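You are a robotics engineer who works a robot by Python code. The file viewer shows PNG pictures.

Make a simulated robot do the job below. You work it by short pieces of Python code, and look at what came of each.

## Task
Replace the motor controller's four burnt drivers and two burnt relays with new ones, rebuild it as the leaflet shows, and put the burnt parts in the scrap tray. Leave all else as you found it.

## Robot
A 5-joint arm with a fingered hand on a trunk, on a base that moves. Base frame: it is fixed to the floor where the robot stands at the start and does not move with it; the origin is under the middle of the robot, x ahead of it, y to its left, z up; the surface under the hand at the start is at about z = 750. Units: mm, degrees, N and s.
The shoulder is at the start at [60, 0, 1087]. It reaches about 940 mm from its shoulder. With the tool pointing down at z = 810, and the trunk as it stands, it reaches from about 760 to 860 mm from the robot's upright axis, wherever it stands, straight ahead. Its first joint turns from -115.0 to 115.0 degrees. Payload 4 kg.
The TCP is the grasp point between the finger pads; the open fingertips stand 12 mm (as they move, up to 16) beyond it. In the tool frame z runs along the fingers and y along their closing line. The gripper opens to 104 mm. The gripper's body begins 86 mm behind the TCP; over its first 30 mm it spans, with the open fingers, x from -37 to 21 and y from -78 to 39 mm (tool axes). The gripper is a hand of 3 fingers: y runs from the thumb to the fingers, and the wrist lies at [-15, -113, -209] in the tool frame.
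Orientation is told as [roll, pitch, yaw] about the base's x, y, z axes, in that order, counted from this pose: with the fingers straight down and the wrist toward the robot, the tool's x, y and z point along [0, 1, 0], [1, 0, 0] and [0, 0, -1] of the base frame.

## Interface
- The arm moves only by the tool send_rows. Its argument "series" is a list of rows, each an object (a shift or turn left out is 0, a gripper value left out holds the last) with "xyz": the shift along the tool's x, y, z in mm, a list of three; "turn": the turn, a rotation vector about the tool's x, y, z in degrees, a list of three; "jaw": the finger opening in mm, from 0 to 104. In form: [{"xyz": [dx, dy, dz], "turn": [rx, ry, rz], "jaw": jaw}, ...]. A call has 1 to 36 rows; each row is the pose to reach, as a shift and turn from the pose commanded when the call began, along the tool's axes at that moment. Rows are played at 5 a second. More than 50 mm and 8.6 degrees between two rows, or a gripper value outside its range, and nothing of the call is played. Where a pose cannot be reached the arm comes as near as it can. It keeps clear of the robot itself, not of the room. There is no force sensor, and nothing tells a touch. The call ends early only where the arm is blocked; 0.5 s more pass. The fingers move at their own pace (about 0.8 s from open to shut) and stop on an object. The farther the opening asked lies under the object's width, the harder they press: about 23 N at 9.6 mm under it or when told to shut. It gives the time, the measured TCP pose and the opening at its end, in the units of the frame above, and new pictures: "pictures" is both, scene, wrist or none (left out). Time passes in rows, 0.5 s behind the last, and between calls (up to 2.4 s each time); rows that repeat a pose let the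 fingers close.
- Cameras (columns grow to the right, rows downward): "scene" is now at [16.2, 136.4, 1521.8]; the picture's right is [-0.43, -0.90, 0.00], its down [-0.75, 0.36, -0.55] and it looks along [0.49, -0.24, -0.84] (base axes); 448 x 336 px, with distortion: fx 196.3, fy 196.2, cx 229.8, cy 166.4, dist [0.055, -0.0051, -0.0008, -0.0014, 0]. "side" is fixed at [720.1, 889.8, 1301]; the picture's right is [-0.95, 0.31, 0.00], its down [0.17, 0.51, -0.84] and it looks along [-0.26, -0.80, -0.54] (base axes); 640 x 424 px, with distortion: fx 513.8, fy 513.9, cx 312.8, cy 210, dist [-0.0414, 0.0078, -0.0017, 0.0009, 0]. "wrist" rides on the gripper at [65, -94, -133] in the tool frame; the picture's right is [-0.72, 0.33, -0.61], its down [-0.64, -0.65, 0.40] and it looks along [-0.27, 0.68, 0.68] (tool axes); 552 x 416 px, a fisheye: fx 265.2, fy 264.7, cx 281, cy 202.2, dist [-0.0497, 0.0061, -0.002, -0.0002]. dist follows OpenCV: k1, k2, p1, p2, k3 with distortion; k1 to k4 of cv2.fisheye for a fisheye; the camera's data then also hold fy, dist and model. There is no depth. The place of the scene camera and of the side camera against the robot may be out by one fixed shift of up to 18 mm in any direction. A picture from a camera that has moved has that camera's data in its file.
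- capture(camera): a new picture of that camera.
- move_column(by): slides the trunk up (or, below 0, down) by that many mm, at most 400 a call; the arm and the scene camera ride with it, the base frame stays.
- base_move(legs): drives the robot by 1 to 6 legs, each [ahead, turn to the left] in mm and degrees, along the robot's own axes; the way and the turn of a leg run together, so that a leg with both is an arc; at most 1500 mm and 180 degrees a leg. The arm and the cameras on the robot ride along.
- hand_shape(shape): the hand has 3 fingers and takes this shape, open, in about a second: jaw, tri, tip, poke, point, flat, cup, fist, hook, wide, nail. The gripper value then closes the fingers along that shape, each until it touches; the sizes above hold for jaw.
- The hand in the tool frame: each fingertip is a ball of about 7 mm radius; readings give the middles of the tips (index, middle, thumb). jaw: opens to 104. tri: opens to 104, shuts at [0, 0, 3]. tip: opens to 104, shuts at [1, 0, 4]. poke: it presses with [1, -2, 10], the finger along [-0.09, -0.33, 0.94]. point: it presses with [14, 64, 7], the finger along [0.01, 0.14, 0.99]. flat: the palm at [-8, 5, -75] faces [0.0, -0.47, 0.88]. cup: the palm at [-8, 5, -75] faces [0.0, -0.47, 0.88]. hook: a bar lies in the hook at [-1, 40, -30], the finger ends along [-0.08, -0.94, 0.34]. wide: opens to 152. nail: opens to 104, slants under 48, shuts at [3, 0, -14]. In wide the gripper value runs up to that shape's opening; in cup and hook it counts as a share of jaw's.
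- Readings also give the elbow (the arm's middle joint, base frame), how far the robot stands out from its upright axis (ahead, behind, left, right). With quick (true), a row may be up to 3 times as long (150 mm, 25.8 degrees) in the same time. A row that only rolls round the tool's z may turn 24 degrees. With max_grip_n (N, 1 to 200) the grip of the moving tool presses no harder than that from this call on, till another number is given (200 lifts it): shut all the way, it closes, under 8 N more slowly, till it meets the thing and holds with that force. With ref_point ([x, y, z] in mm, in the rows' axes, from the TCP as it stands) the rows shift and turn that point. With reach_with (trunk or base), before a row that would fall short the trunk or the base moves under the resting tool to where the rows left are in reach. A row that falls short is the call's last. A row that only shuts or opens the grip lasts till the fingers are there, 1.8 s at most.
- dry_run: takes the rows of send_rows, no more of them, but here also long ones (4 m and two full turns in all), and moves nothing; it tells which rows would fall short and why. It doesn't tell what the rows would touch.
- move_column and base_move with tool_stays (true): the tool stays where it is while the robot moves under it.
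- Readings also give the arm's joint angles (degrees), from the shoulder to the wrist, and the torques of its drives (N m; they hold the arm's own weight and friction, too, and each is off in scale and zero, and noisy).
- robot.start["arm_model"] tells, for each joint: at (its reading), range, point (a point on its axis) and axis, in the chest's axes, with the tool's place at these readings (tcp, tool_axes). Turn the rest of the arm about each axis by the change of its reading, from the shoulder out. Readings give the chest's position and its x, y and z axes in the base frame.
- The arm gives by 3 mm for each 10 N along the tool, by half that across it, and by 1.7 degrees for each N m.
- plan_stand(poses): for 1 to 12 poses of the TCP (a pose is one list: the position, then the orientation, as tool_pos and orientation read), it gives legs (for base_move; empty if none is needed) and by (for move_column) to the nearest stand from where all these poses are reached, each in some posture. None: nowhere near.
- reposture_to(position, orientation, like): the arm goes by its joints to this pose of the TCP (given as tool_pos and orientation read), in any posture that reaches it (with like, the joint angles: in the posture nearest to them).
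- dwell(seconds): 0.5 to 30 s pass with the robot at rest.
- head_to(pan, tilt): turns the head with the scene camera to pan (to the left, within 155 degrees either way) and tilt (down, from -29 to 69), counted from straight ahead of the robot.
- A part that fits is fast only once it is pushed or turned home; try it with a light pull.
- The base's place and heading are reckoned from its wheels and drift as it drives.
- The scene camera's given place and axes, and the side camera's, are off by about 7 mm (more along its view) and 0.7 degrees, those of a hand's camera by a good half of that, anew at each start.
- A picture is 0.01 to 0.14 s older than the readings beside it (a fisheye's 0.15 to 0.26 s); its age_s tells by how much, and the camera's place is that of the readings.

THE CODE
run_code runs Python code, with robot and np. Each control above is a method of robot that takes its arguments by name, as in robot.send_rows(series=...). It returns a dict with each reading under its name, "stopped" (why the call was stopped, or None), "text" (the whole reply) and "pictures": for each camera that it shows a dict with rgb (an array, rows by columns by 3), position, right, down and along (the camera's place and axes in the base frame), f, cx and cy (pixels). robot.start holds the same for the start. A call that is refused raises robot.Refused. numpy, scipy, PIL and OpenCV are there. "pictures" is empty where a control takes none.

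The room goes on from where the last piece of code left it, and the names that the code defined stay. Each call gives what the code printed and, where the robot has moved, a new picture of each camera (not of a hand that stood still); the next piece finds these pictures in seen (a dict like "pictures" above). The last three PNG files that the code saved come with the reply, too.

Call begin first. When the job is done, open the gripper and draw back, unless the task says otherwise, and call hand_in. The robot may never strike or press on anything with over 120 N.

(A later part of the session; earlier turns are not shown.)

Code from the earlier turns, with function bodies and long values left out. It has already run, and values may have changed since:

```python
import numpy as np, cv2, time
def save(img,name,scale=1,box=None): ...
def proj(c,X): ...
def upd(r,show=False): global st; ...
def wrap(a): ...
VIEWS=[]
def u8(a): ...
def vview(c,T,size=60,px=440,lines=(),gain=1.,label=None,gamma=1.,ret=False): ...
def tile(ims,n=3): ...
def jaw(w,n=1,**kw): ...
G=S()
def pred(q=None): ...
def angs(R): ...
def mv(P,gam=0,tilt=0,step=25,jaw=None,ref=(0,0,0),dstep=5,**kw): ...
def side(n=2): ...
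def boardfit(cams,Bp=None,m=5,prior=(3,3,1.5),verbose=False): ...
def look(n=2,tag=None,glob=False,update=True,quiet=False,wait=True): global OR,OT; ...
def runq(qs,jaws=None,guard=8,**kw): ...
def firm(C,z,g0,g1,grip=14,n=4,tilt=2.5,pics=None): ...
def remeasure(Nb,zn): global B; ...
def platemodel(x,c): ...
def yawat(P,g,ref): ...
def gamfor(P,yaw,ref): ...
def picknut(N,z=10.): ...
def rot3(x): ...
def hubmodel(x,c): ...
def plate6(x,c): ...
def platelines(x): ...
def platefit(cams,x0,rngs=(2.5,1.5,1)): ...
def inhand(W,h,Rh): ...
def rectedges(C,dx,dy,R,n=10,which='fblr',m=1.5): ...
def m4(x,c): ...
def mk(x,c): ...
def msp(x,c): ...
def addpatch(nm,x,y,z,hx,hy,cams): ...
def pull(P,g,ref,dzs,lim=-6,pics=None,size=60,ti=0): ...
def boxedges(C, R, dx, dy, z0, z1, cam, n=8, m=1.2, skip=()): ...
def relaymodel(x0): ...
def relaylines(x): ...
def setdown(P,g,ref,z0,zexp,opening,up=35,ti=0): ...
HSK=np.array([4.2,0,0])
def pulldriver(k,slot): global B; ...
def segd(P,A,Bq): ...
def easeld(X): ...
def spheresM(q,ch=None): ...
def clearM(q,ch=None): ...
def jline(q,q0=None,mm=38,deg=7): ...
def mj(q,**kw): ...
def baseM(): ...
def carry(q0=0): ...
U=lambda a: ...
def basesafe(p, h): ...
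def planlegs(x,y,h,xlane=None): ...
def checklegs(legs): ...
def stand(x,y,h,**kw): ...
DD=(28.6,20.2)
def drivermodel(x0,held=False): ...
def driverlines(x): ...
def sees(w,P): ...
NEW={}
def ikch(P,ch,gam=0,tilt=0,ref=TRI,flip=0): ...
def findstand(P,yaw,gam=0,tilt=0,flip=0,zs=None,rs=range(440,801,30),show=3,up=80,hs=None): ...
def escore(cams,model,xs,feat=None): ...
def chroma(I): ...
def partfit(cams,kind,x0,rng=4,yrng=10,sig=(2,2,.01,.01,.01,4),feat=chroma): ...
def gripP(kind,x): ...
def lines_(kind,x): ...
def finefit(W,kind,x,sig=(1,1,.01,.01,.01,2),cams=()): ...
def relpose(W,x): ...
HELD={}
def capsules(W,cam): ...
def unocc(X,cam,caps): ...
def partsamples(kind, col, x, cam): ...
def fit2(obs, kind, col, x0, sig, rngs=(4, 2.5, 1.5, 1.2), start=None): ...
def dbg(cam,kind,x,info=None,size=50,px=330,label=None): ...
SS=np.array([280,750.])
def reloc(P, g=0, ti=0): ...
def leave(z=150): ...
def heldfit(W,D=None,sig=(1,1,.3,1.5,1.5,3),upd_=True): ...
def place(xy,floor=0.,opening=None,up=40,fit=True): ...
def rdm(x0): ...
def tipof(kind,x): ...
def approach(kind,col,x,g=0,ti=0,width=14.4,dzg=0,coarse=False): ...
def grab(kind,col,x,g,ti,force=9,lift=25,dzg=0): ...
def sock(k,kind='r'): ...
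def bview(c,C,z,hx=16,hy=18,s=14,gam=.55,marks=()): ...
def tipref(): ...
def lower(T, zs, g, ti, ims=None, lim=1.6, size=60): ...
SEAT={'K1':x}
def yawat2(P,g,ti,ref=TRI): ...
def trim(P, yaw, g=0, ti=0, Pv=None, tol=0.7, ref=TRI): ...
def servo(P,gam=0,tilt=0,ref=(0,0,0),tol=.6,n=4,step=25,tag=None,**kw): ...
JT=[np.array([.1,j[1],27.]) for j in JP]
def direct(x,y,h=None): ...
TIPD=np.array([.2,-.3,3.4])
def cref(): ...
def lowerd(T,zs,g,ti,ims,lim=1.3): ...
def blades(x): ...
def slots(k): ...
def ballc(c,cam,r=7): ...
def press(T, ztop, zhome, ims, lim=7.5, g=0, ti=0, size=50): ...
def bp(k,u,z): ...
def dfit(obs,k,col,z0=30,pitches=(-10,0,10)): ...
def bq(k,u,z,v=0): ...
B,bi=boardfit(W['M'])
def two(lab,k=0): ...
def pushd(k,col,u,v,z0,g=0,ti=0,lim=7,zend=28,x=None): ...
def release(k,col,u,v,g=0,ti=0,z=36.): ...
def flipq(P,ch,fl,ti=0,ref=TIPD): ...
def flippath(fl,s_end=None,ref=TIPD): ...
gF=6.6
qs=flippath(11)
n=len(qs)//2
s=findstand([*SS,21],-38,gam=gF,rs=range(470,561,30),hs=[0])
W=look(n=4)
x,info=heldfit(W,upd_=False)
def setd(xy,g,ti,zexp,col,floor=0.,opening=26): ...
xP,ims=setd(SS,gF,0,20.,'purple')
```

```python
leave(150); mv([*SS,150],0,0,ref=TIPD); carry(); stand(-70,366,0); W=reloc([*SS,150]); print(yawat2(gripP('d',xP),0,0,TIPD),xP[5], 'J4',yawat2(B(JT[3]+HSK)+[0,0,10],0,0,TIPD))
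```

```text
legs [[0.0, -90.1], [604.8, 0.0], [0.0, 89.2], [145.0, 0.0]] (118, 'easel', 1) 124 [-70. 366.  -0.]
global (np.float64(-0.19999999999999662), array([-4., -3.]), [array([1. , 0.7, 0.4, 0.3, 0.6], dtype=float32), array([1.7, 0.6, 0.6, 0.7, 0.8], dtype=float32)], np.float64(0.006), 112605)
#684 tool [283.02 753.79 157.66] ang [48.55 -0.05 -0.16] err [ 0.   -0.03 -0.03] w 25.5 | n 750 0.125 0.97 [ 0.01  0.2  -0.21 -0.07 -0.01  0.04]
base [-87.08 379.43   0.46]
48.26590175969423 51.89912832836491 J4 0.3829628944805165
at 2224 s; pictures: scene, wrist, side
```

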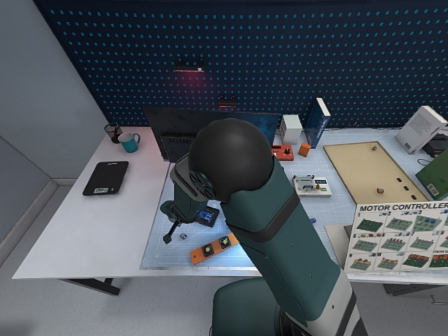

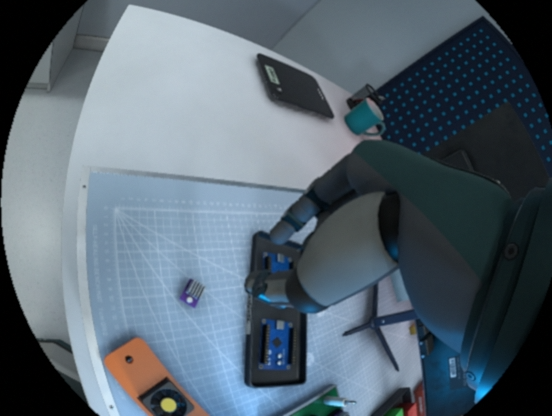

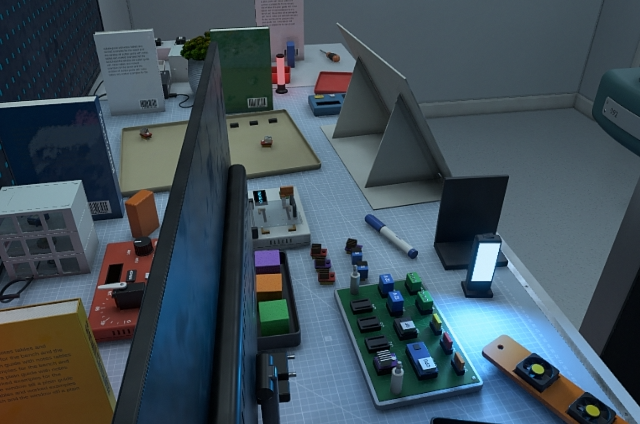

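```python
g=-1.1
xP,ims=approach('d','purple',xP,g,0,width=14.4)
ims+=grab('d','purple',xP,g,0,force=7)
upd(robot.dwell(seconds=4)); W=look(quiet=True,n=5,update=False); x,info=heldfit(W); ims.append(dbg(W['M'],'d',x,info)); print(HELD['h'],wrap(x[5]-angs(W['R'])[0]),st['gripper_width'],st['fingertips'])
save(tile(ims,3),'a.png')
```

```text
part [280.52 748.24  10.51   0.    -0.    52.24] [52, 54] 0.28 hand yaw 49.85049105691063 (236, 'monitor', 3)
#688 servo [283.1  751.56  33.71] e [ 0.03 -0.83  0.66] ang [49.99 -1.23 -0.22] it 2 w 25.5 n 426 0.98
part [280.62 748.22  10.51  -0.     0.    52.44] [27] 0.11
#693 servo [283.19 751.55  20.71] e [ 0.26 -0.84  0.24] ang [49.84 -1.16  0.11] it 4 w 25.5 n 357 0.98
tips [[20.6, -0.5, -0.0], [-3.5, -9.0, 50.9], [-20.4, -0.4, 0.6]] (235, 'monitor', 3)
gripped [281.2  749.13  10.5   -0.26   3.01  53.14] d [ 0.58  0.91 -0.01 -0.26  3.01  0.7 ] [32] 0.14 10.1 [[0.5, 12.3, 3.7], [-9.5, -2.8, -58.2], [0.1, -12.7, 3.0]]
held [281.06 750.1   36.15  -0.42   3.24  50.8 ] d [-0.03  0.1  -0.02 -0.18  0.23 -2.37] [30] 0.15
in hand [ 1.2  -2.87 13.85] yaw off 0.9289256696661141 10.1
held [281.07 750.09  36.04  -0.63   3.73  50.34] d [-0.02 -0.04 -0.03 -0.21  0.49 -0.46] [30] 0.12
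[ 1.19 -2.92 13.88] 0.46754422993390676 10.1 [[0.5, 12.3, 3.7], [-9.2, -1.9, -59.1], [1.0, -13.6, 2.9]]
at 2244 s; pictures: scene, wrist, side, a.png
```

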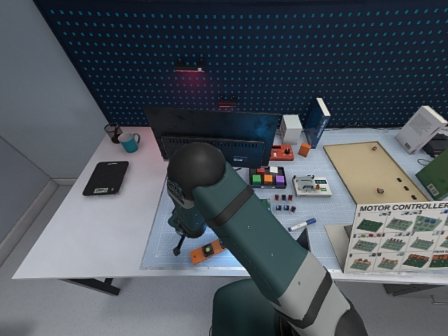

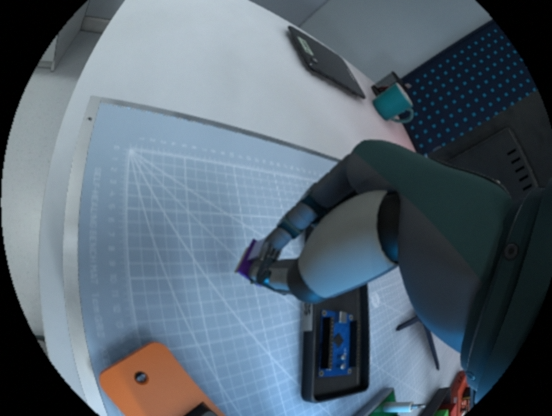

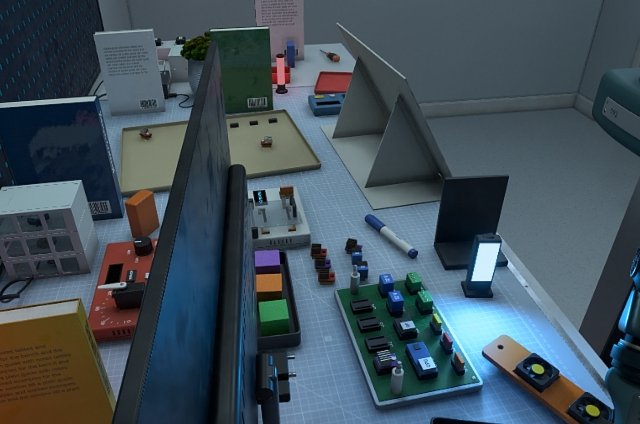

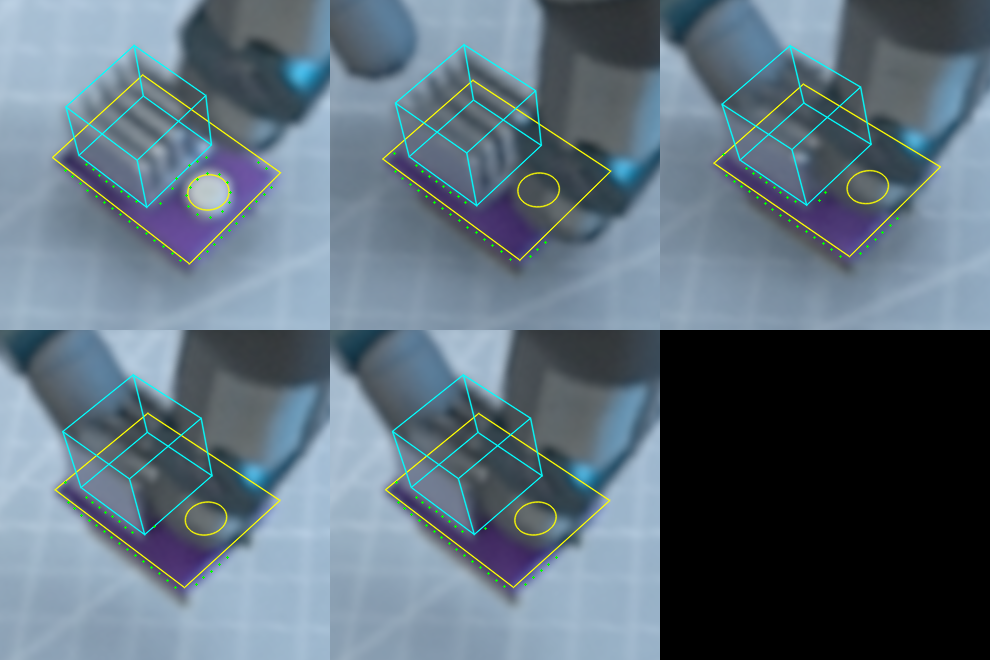

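```python
def overd(k,g,ti):
    global B
    ht=tipref(); J=B(JT[k]); h0,R0_=HELD['h'].copy(),HELD['R'].copy()
    mv([*J[:2],85],g,ti,ref=ht); W=look(quiet=True)
    mv([*J[:2],38],g,ti,ref=ht,step=10); W=look(quiet=True,n=5); D=side(5); B,bi=boardfit(W['M']); J=B(JT[k]); print(B,bi)
    x0=inhand(W,h0,R0_); x,info=heldfit(W,D,sig=(.7,.7,.3,1.5,1.5,1.5),upd_=False); print('before',x0,'tip',tipof('d',x),J,angs(W['R']),relpose(W,x)[0],h0,info['sd'],clearM(G.q))
    save(tile([dbg(W['M'],'d',x,info,px=440),dbg(D,'d',x,info,px=440),vview(W['M'],[*J[:2],35],80,440,gamma=.6),vview(D,[*J[:2],38],70,440,gamma=.6)],2),'a.png')
    return W,x0,x
leave(130); mv([380,520,130],g,0,ref=TIPD); W=look(); ti=3
W,x0,x=overd(3,g,ti)
```

```text
#697 tool [380.51 517.77 134.81] ang [18.59 -1.37 -0.22] err [ 0.19 -2.2   1.41] w 8.8 | n 1349 0.118 0.97 [-0.87  0.09  0.71  0.01 -0.01 -0.1 ]
Pose(432.92,455.98,1.66) {'n': 17, 'med': 0.06}
held [434.51 400.91  48.98  -1.05   1.24   2.15] d [-0.59  0.51 -0.04 -0.57  0.13 -0.18] [32, 38] 0.21
before [435.1  400.4   49.02  -0.48   1.11   2.33] tip [434.29 400.71  38.38] [434.67 398.91  27.  ] [ 1.85 -0.98  2.75] [ 1.72 -3.5  13.89] [ 1.19 -2.92 13.88] [0.19 0.14 0.24 1.59 1.12 0.84] (78, 'monitor', 1)
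at 2254 s; pictures: scene, wrist, side, a.png
```

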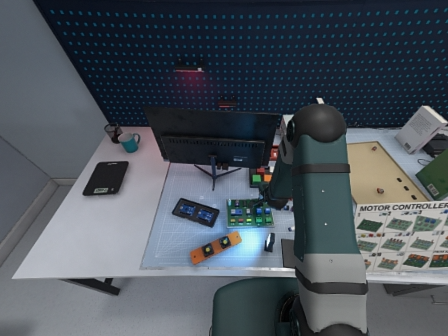

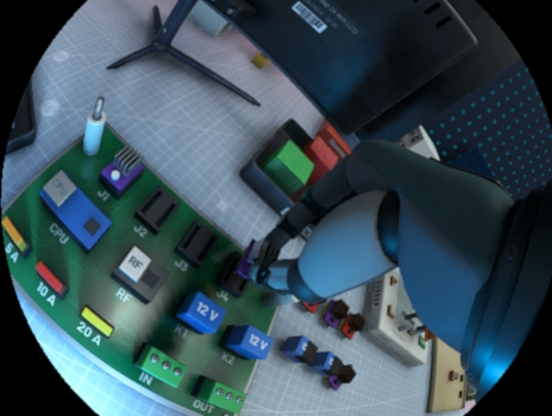

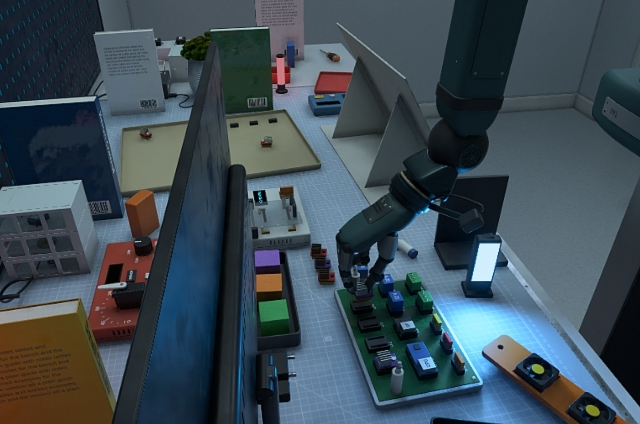

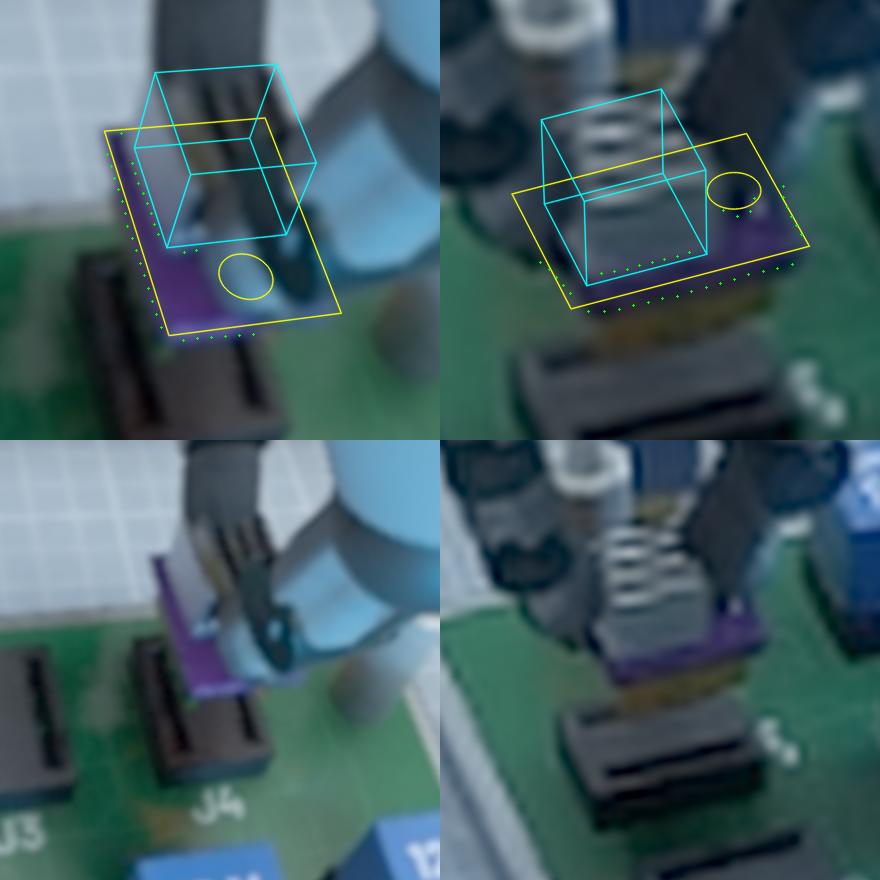

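```python
HELD['h'],HELD['R']=relpose(W,(x+x0)/2); ti=3.5; g=-.8; ht=tipref(); J=B(JT[3])
W=servo(np.array([*J[:2],26.]),g,ti,ref=ht,tol=(.45,.4,1),n=6,step=4)
ims=[]; W,x=lowerd(J[:2],[24.3,22.8,21.3,19.8,18.3],g,ti,ims,lim=1.9)
save(np.hstack(ims),'a.png')
```

```text
#704 servo [434.67 398.91  26.  ] e [-0.26  0.33 -0.92] ang [ 1.47 -0.86  3.76] it 5 w 8.8 n 1129 0.97
cmd 24.3 hand e [-0.5   0.39  0.79] at 25.1 part [434.  399.8  35.8  -0.3   2.2   2. ] w 8.8 Pose(432.95,456.01,1.64) 16
cmd 22.8 hand e [0.26 0.25 0.12] at 22.9 part [434.7 399.2  33.5  -0.3   1.4   2.3] w 8.8 Pose(432.94,456.01,1.65) 16
cmd 21.3 hand e [0.19 0.25 1.06] at 22.4 part [434.7 399.2  33.2  -0.3   1.3   2.4] w 8.8 Pose(432.94,456.00,1.64) 16
cmd 19.8 hand e [0.08 0.26 1.78] at 21.6 part [434.6 399.4  32.7  -0.2   0.8   0.6] w 8.9 Pose(432.94,456.01,1.63) 16
cmd 18.3 hand e [-0.01  0.31  2.51] at 20.8 part [434.6 399.3  31.9   0.2   0.6   1.4] w 8.9 Pose(432.93,456.01,1.64) 16
at 2265 s; pictures: scene, wrist, side, a.png
```

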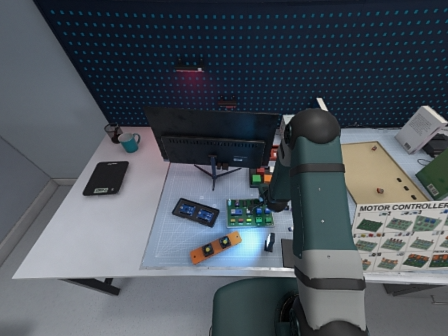

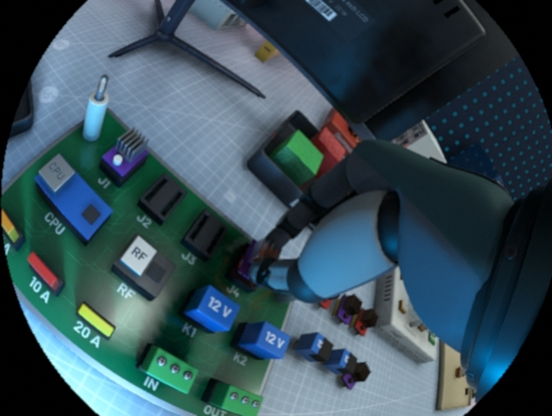

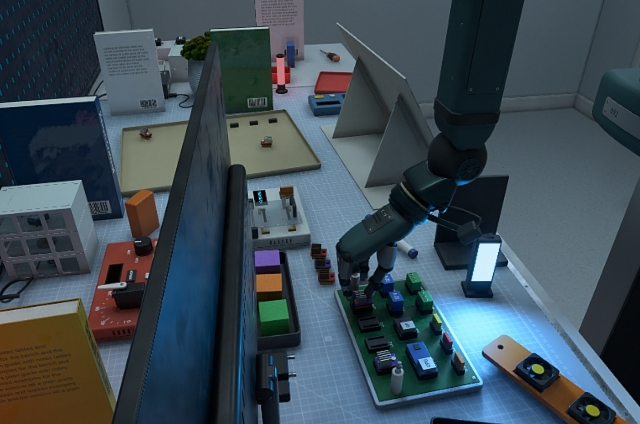

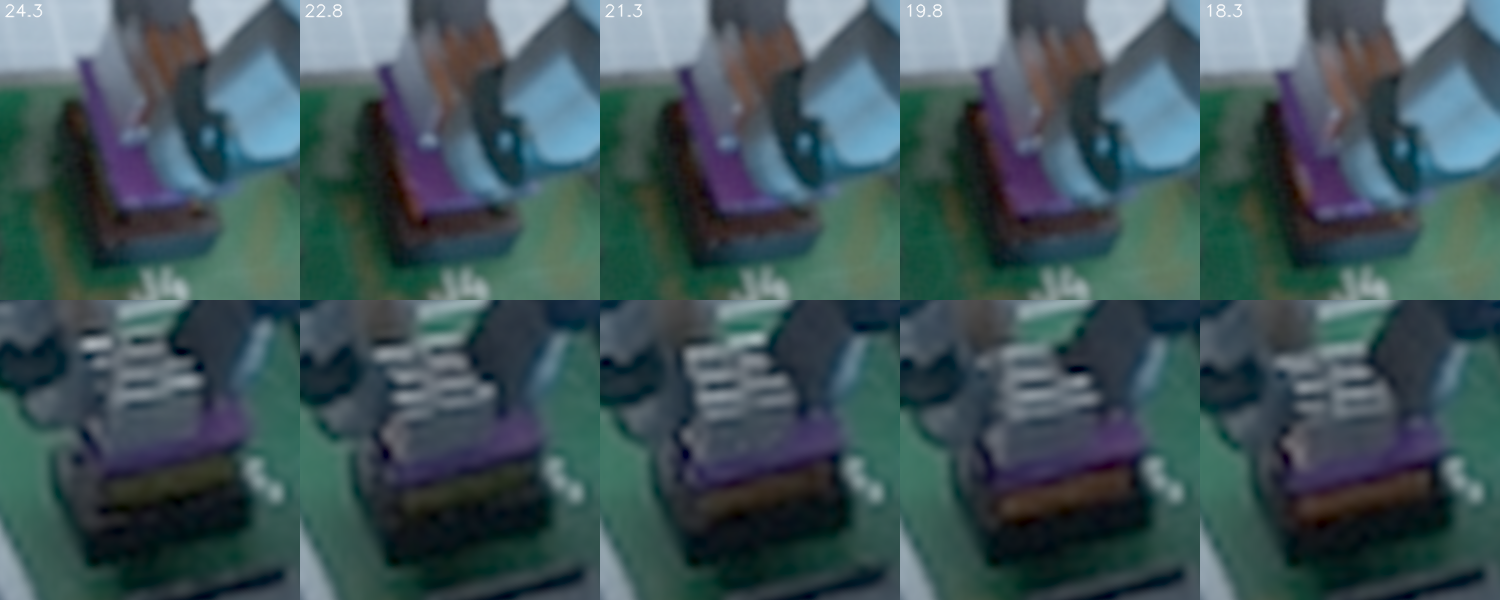

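```python
def pinchpush(k,g,ti,z0=17.,dT=(0,0),grip=11):
    J=B(JT[k]); T=J[:2]+dT; jaw(0,max_grip_n=grip); z=z0; ims.clear()
    while z>7:
        W,x=lowerd(T,[z],g,ti,ims,lim=9); t=np.array(st['fingertips']); a=(W['p']+W['R']@tipref())[2]; print('     tips',t[0],t[2])
        if a-z>6.8 or abs(t[0,0]-t[2,0])>3.5 or st['gripper_width']<5 or abs(x[4])>7: break
        z-=1.5
    save(tile(ims,4),'a.png'); return z
z=pinchpush(3,g,ti)
```

```text
cmd 17.0 hand e [ 0.24 -0.14  3.26] at 20.3 part [434.2 398.9  31.3  -0.1  -0.    1.3] w 9.2 Pose(432.93,456.00,1.63) 15
     tips [ 0.4 12.2  3.6] [  1.4 -12.5   4.2]
cmd 15.5 hand e [0.26 0.3  3.76] at 19.3 part [434.4 399.2  30.4  -0.3  -1.    1.6] w 9.3 Pose(432.91,455.97,1.63) 15
     tips [ 0.4 12.2  3.6] [  1.4 -12.5   4.2]
cmd 14.0 hand e [0.24 0.71 4.36] at 18.4 part [434.2 399.3  29.5  -0.3  -0.8   1. ] w 9.6 Pose(432.93,456.00,1.64) 15
     tips [ 0.4 12.2  3.6] [  0.9 -13.4   3.1]
cmd 12.5 hand e [-0.01  0.68  4.19] at 16.7 part [434.  399.4  28.4  -0.3  -0.6   0.7] w 9.7 Pose(432.95,456.01,1.64) 15
     tips [ 0.4 12.2  3.6] [ -0.1 -11.9   3.3]
cmd 11.0 hand e [-0.05  0.69  5.42] at 16.4 part [434.3 399.1  28.   -0.   -0.6   1.8] w 10.0 Pose(432.93,456.04,1.64) 15
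     tips [ 0.4 12.2  3.6] [ -0.1 -11.9   3.3]
cmd 9.5 hand e [-0.24  0.77  6.78] at 16.3 part [434.2 399.   27.8  -0.1  -0.6   0.8] w 10.1 Pose(432.91,455.99,1.63) 15
     tips [-0.3 12.1  4.4] [ -0.1 -11.9   3.3]
cmd 8.0 hand e [-0.45  0.44  7.78] at 15.8 part [434.4 399.   27.6  -0.   -0.3   1.5] w 10.2 Pose(432.94,456.03,1.64) 15
     tips [-0.1 13.6  4.8] [ -0.1 -11.9   3.3]
at 2273 s; pictures: scene, wrist, side, a.png
```

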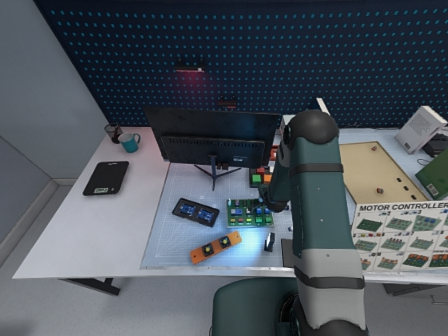

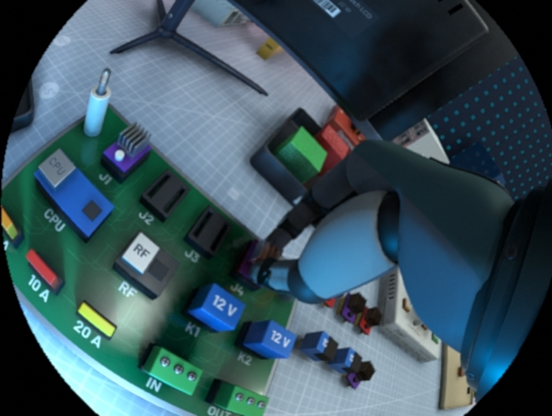

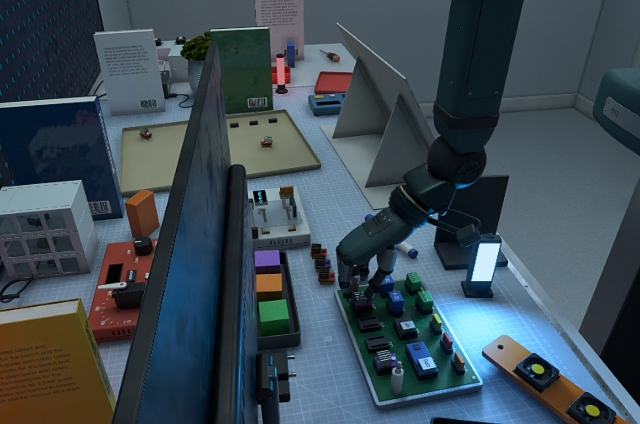

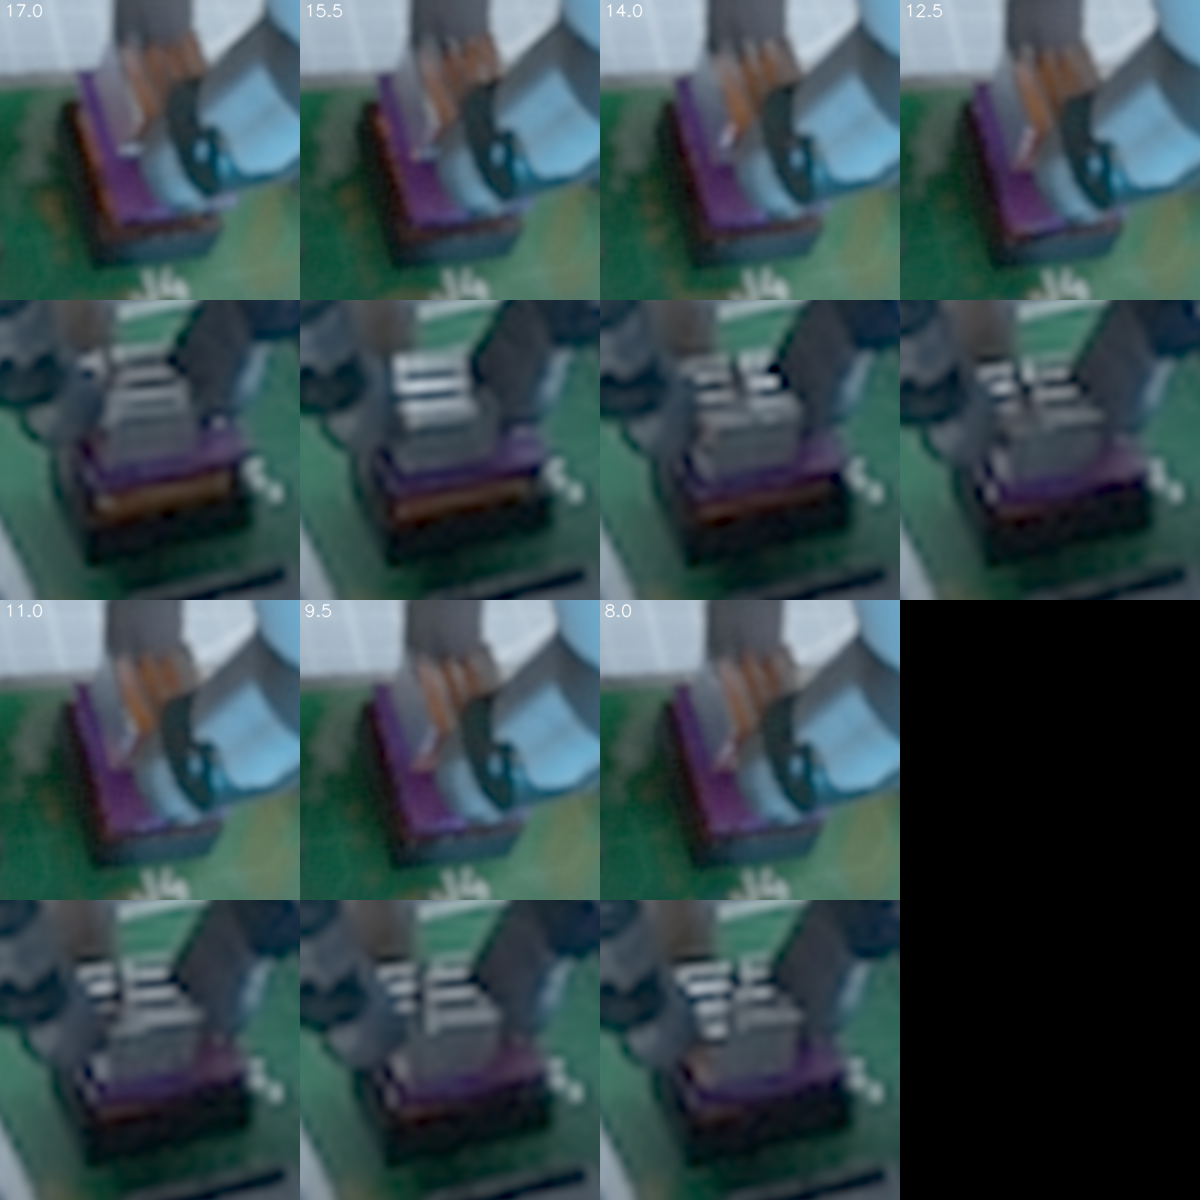

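```python
def pinchrelease(k,col,g,ti):
    global B
    J=B(JT[k]); ht=tipref(); mv([*J[:2],15.3],g,ti,ref=ht,step=3); jaw(24,max_grip_n=5); mv([*J[:2],32],g,ti,ref=ht,step=5); mv([*J[:2],62],g,ti,ref=ht,step=12)
    W=look(quiet=True,n=5); D=side(5); B,bi=boardfit(W['M']); print(B,bi); x,info=dfit([(W['M'],W,None),(D,W,None)],k,col,z0=27,pitches=(0,6)); SEAT['J%d'%(k+1)]=x
    save(tile([dbg(W['M'],'d',x,info,px=400),dbg(D,'d',x,info,px=400),vview(W['M'],x[:3],50,400,gamma=.55),vview(D,x[:3],50,400,gamma=.55)],2),'b.png'); return W,D
W,D=pinchrelease(3,'purple',g,ti); dfit([(W['M'],W,None),(D,W,None)],0,'purple',z0=27,pitches=(0,))
save(vview(D,B([0,0,30]),170,700,gamma=.55),'a.png')
```

```text
Pose(432.92,456.02,1.66) {'n': 18, 'med': 0.07}
driver [434.44 399.43  27.94   0.13   0.72   2.65] in board [ -0.12 -56.61  27.94] [51, 44] 0.19
driver [431.73 513.05  27.59   0.96   2.03   2.49] in board [ 0.46 57.04 27.59] [51, 52] 0.19
at 2278 s; pictures: scene, wrist, side, b.png, a.png
```

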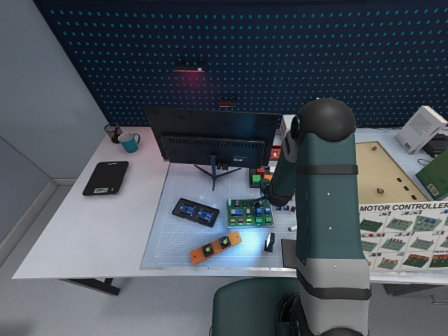

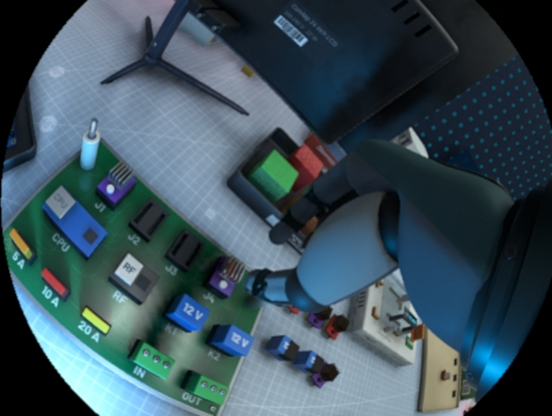

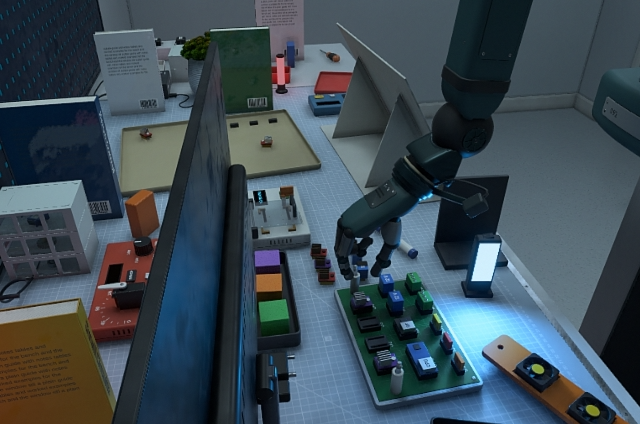

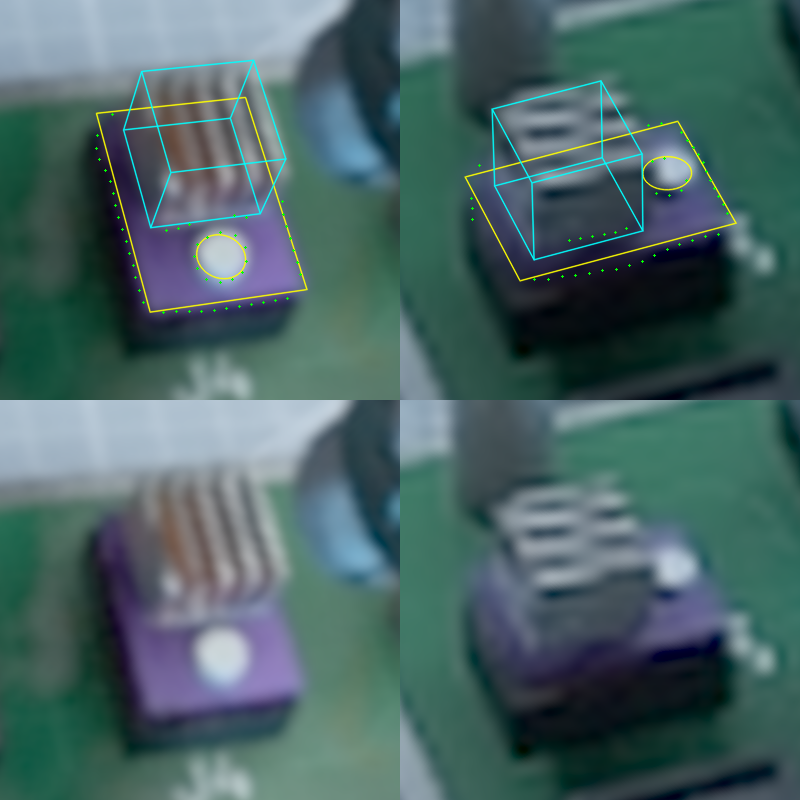

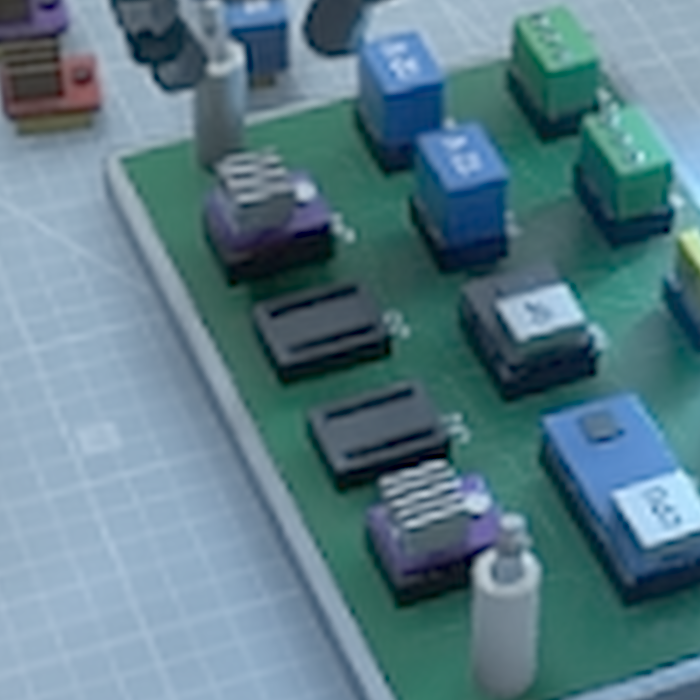

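```python
mv([400,450,135],0,0,ref=TIPD); jaw(26); carry(15); stand(5,-38,0); W=reloc([520,-100,190]); print(basesafe(baseM()[:2],baseM()[2]),clearM(G.q))
xR=NEW['R1'].copy(); xR[2]=13.6; P=gripP('d',xR)
mv([510,-150,240],0,0,ref=TIPD); qs=flippath(169); print(len(qs),min(clearM(q) for q in qs),qs[-1],angs(pred(qs[-1])[1]))
runq(qs[:19]); runq(qs[19:]); W=look(); gF=-6.6
mv(P+[0,0,110],gF,0,ref=TIPD); W=look(n=3); print(clearM(G.q),yawat2(P,gF,0,TIPD),xR[5])
x,info=fit2([(W['M'],W,None)],'d','red',xR,[2,2,.1,.01,.01,4]); print(x,info['n'],info['med'])
save(tile([dbg(W['M'],'d',x,info,size=60,px=500),vview(W['M'],xR[:3],200,500,gamma=.7)],2),'a.png')
```

```text
legs [[-127.9, 0.0], [0.0, -90.5], [416.4, 0.0], [0.0, 90.0], [220.0, 0.0]] (79, 'easel', 0) 101 [  5. -38.   0.]
global (np.float64(0.20000000000000373), array([-5.4, -2.8]), [array([1.2, 1.2, 1.2, 1.2, 2.4], dtype=float32), array([3. , 1.5, 1.6, 1.7, 1.6], dtype=float32)], np.float64(0.0152), 63876)
#718 tool [529.09 -92.76 192.29] ang [-8.44  0.03  0.17] err [ 0.02 -0.02  0.06] w 24.7 | n 1422 0.088 0.98 [-1.27  0.33  1.63  0.02 -0.08 -0.05]
base [  8.58 -38.26  -1.33]
95 (134, 'easel', 7)
38 (139, 'easel', 6) [ 11.71  44.49   0.    83.26   0.    89.66 169.  ] [175.72  -6.68  -0.18]
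#719 tool [ 508.38 -149.63  243.7 ] ang [175.72  -6.72   0.12] err [-1.3   0.54  0.3 ] w 24.7 | n 1003 0.114 0.97 [ 0.72  0.87 -0.12 -0.02  0.04  0.01]
#720 tool [ 505.3  -196.34  138.26] ang [169.86  -6.51  -0.31] err [-1.16  1.52  1.06] w 24.7 | n 586 0.09 0.98 [ 0.16  1.08  0.33 -0.02  0.08  0.01]
(105, 'green', 9) 169.7771994719209 170.30560990310576
[ 510.3  -197.43   13.6    -0.     -0.    171.11] [54] 0.2
at 2312 s; pictures: scene, wrist, side, a.png
```

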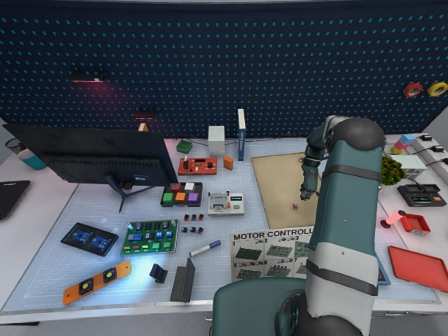

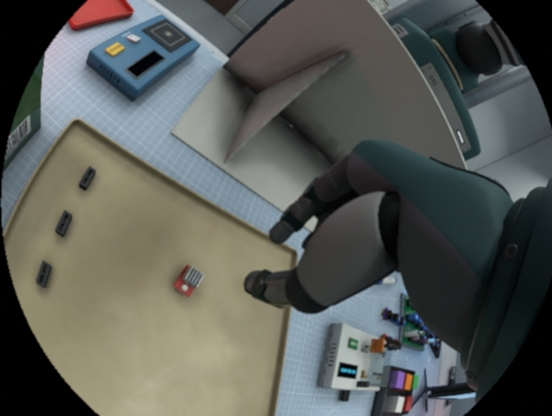

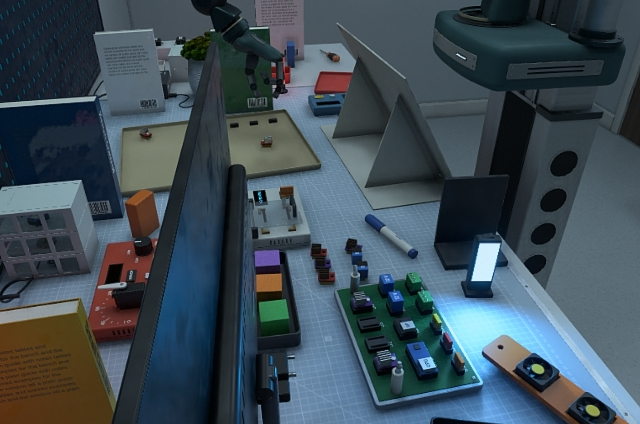

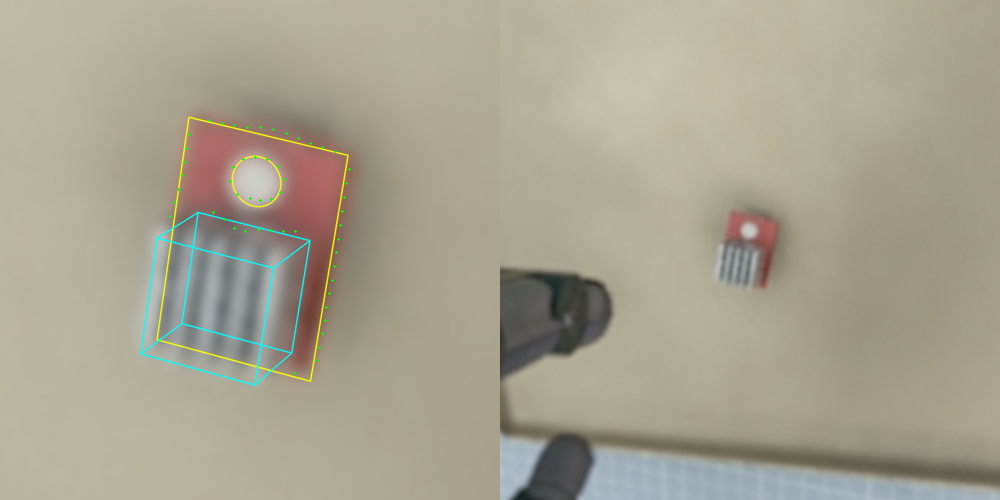

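```python
xR,ims=approach('d','red',x,gF,0,width=14.4)
ims+=grab('d','red',xR,gF,0,force=7)
save(tile(ims,2),'a.png'); print(st['fingertips'])
```

```text
part [ 510.02 -197.11   13.58    0.      0.    170.34] [59, 62] 0.22 hand yaw 169.6968733999878 (103, 'green', 9)
#723 servo [ 505.88 -196.41   36.78] e [-0.06  0.66  0.48] ang [169.93  -6.51  -0.05] it 1 w 24.2 n 334 0.97
part [ 510.77 -196.83   13.58    0.      0.    170.29] [28] 0.14
#725 servo [ 506.63 -196.12   23.78] e [0.31 0.19 0.11] ang [169.95  -6.5   -0.02] it 1 w 24.3 n 311 0.99
tips [[19.2, 0.8, -0.6], [-3.4, -2.7, 51.2], [-20.7, -0.2, 1.0]] (105, 'green', 9)
gripped [ 509.91 -196.03   13.57   -0.18    0.72  171.21] d [-0.86  0.79 -0.01 -0.18  0.72  0.92] [31] 0.19 8.6 [[1.3, 11.4, 4.5], [-7.8, -2.7, -57.2], [0.0, -14.7, 2.7]]
held [ 509.43 -196.74   37.28   -0.53    2.54  168.52] d [-0.23 -0.69 -0.06 -0.35  1.88 -2.71] [29] 0.11
in hand [ 1.68 -3.04 14.42] yaw off -1.4122762202069055 8.6
[[1.3, 11.4, 4.5], [-8.9, -1.4, -59.1], [1.6, -14.9, 2.3]]
at 2324 s; pictures: scene, wrist, side, a.png
```

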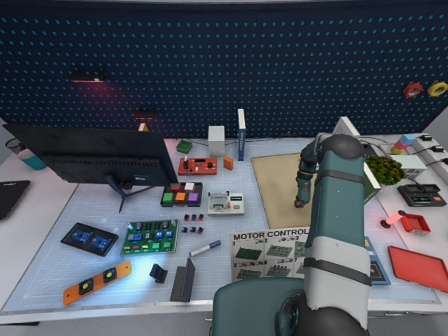

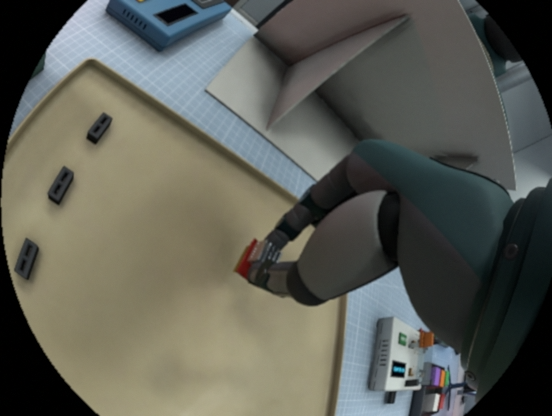

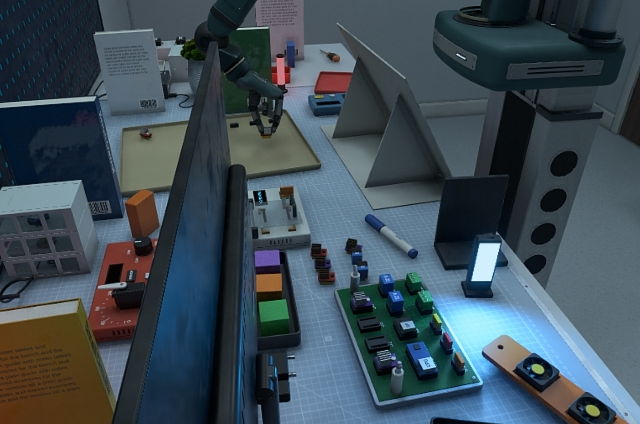

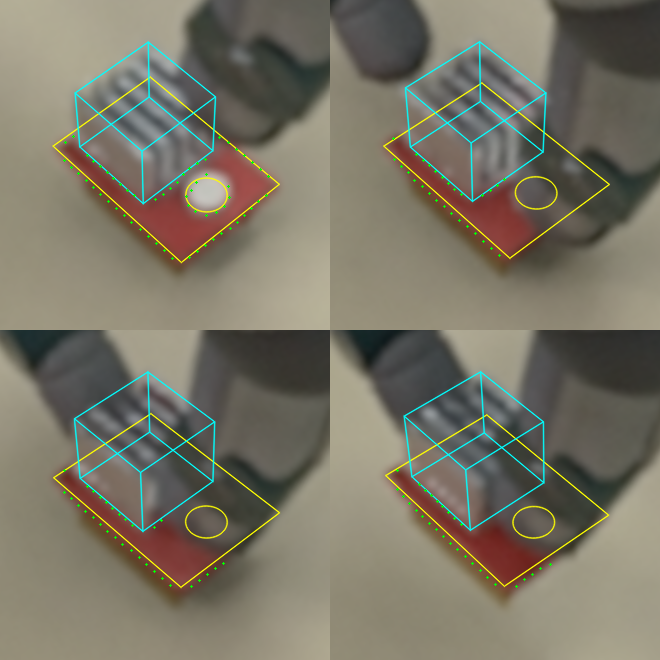

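```python
mv([507,-190,150],gF,0,ref=TIPD); mv([510,-150,240],gF,0,ref=TIPD)
qs=flippath(-11); n=len(qs)//2; runq(qs[:n]); runq(qs[n:]); W=look(n=4); x,info=heldfit(W,upd_=False); print(angs(W['R']),st['gripper_width'],relpose(W,x)[0],wrap(x[5]-angs(W['R'])[0]))
ims=[dbg(W['M'],'d',x,info)]
J=B(JT[1]+HSK); s=findstand([*J[:2],37],B.a+1,gam=gF,tilt=3,rs=range(470,531,30),hs=[0]); print(s)
carry(); stand(-105,s[1]+1,0); W=reloc([370,500,150],gF,3); print(yawat2([*J[:2],37],gF,3,TIPD),st['gripper_width']); B,bi=boardfit(W['M']); print(B,bi)
mv([345,560,70],gF,3,ref=TIPD,step=20); W=look(n=4); D=side(4); x,info=heldfit(W,D,upd_=False); print(relpose(W,x)[0],wrap(x[5]-angs(W['R'])[0])); ims+=[dbg(W['M'],'d',x,info),dbg(D,'d',x,info)]
save(tile(ims,3),'a.png')
```

```text
#728 tool [ 510.98 -150.    244.33] ang [-6.34 -6.39 -1.16] err [ 0.58 -0.15  0.94] w 8.5 | n 1671 0.099 0.98 [-0.77  0.2  -0.16 -0.03 -0.03  0.09]
held [ 507.44 -149.6   229.87   -0.21    3.48   -4.45] d [-0.24 -0.03 -0.01  0.24 -0.18  3.3 ] [28] 0.22
[-6.34 -6.39 -1.16] 8.5 [ 1.62 -3.27 14.44] 1.893715228996541
   470 425 [-91.9 512.3   0. ] (76, 'monitor', 1) 217 [  1.  53.   0. 124.   0. -38. -10.] -4.5
   500 425 [-121.7  515.1    0. ] (76, 'monitor', 1) 247 [  1.  54.   0. 119.   0. -34. -10.] -4.6
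   530 425 [-151.6  518.     0. ] (76, 'monitor', 1) 277 [  1.  56.   0. 113.   0. -29. -10.] -4.6
[-91.9 512.3   0. ]
legs [[-223.6, 0.0], [0.0, 91.3], [546.4, 0.0], [0.0, -90.0], [110.0, 0.0]] (77, 'easel', 0) 119 [-105.   513.3   -0. ]
global (np.float64(0.5000000000000036), array([-0.4, -2.2]), [array([2.7, 1.4, 1.3, 1.3, 1.3], dtype=float32), array([3.2, 1.7, 1.7, 1.7, 1.6], dtype=float32)], np.float64(0.0163), 57960)
#729 tool [368.05 501.7  158.27] ang [ 7.18 -6.58  2.84] err [ 0.   -0.03  0.  ] w 8.7 | n 1653 0.127 0.96 [-1.01 -0.13  0.36  0.01 -0.11 -0.05]
base [-106.21  500.47   -0.35]
4.204925923851385 8.7
Pose(433.17,456.14,1.64) {'n': 18, 'med': 0.16}
#730 tool [346.75 561.1   69.77] ang [15.41 -6.39  3.14] err [ 1.69  0.88 -3.64] w 11.0 | n 909 0.103 0.99 [-0.15  0.17 -0.36 -0.01 -0.09  0.04]
held [343.98 561.54  57.32  -0.47  -0.47   9.85] d [-0.59  0.98  2.21 -0.13  0.16 -4.15] [32, 18] 0.22
[ 2.52 -3.23 12.08] -5.556252964956798
at 2357 s; pictures: scene, wrist, side, a.png
```

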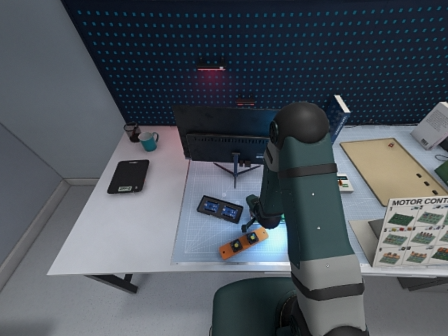

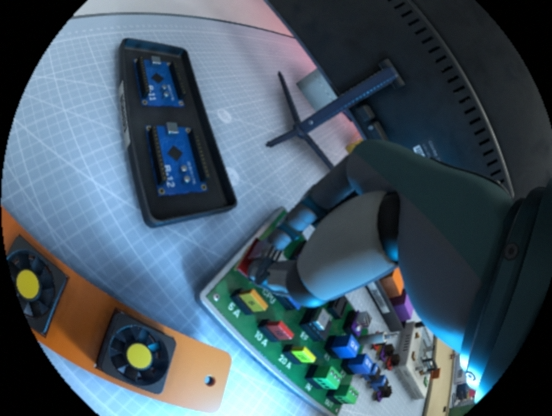

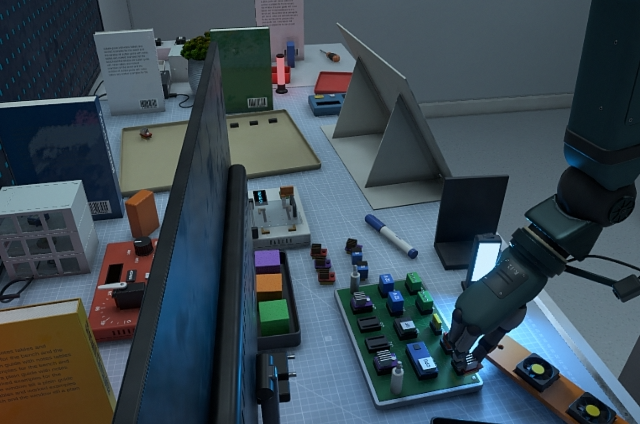

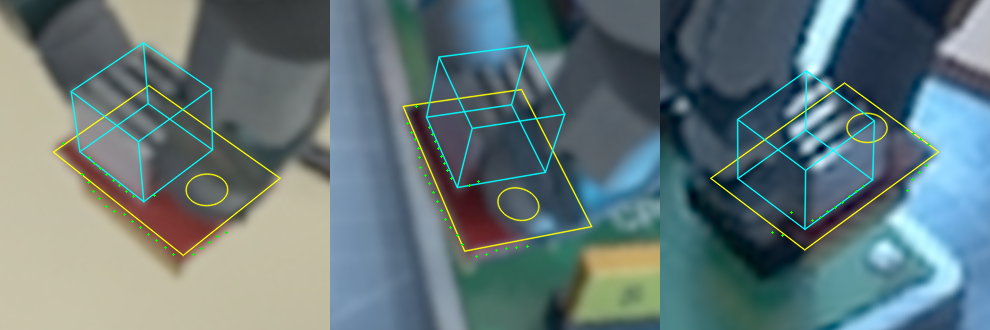

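```python
mv([310,600,80],gF,3,ref=TIPD,step=20); W=look(n=8); x,info=heldfit(W,upd_=False); print(relpose(W,x)[0],wrap(x[5]-angs(W['R'])[0]),st['fingertips'])
def pview(Wv,z=0.,s=13,hx=20,hy=18,gam=.6,cam=None,h=None,Rh=None):
    # view on the plane of the held part's top, in the part's assumed frame
    h=HELD['h'] if h is None else h; Rh=HELD['R'] if Rh is None else Rh; c=cam or Wv['M']; R=Wv['R']@Rh; C=Wv['p']+Wv['R']@h
    xs=hx-(np.arange(int(2*hx*s))+.5)/s; ys=hy-(np.arange(int(2*hy*s))+.5)/s; X,Y=np.meshgrid(xs,ys,indexing='ij')
    uv=proj(c,np.stack([X,Y,np.full_like(X,z)],-1)@R.T+C).astype(np.float32); im=cv2.remap(c.get('rgbf',c['rgb']).astype(np.float32),uv[...,0],uv[...,1],cv2.INTER_LANCZOS4)
    im=u8(255*(np.clip(im*1.2,0,255)/255)**gam)
    a,b=(DD[0]/2,DD[1]/2) if z<5 else (7.2,7.2); x0=0 if z<5 else 4.2
    for u in (a,-a):
        for v in (b,-b): cv2.drawMarker(im,(int((hy-v)*s),int((hx-u-x0)*s)),(255,255,0),0,14)
    return im
Ws=[VIEWS[i] for i in (727,728,730)]+[W]
save(tile([pview(w,z) for z in (0,13) for w in Ws],4),'a.png',.75)
```

```text
#731 tool [309.62 598.35  84.29] ang [22.47 -6.87  3.13] err [-0.42 -1.88  0.88] w 9.7 | n 797 0.101 0.98 [-0.9  -0.03 -0.28 -0.02 -0.06 -0.05]
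held [307.91 598.26  69.63  -1.28  -0.53  17.67] d [ 0.34  0.83 -0.   -0.47  0.1  -3.37] [32] 0.12
[ 2.31 -2.41 14.38] -4.798904457414551 [[1.0, 11.4, 3.9], [-8.9, -1.4, -59.1], [1.4, -13.7, 3.3]]
at 2358 s; pictures: scene, wrist, side, a.png
```

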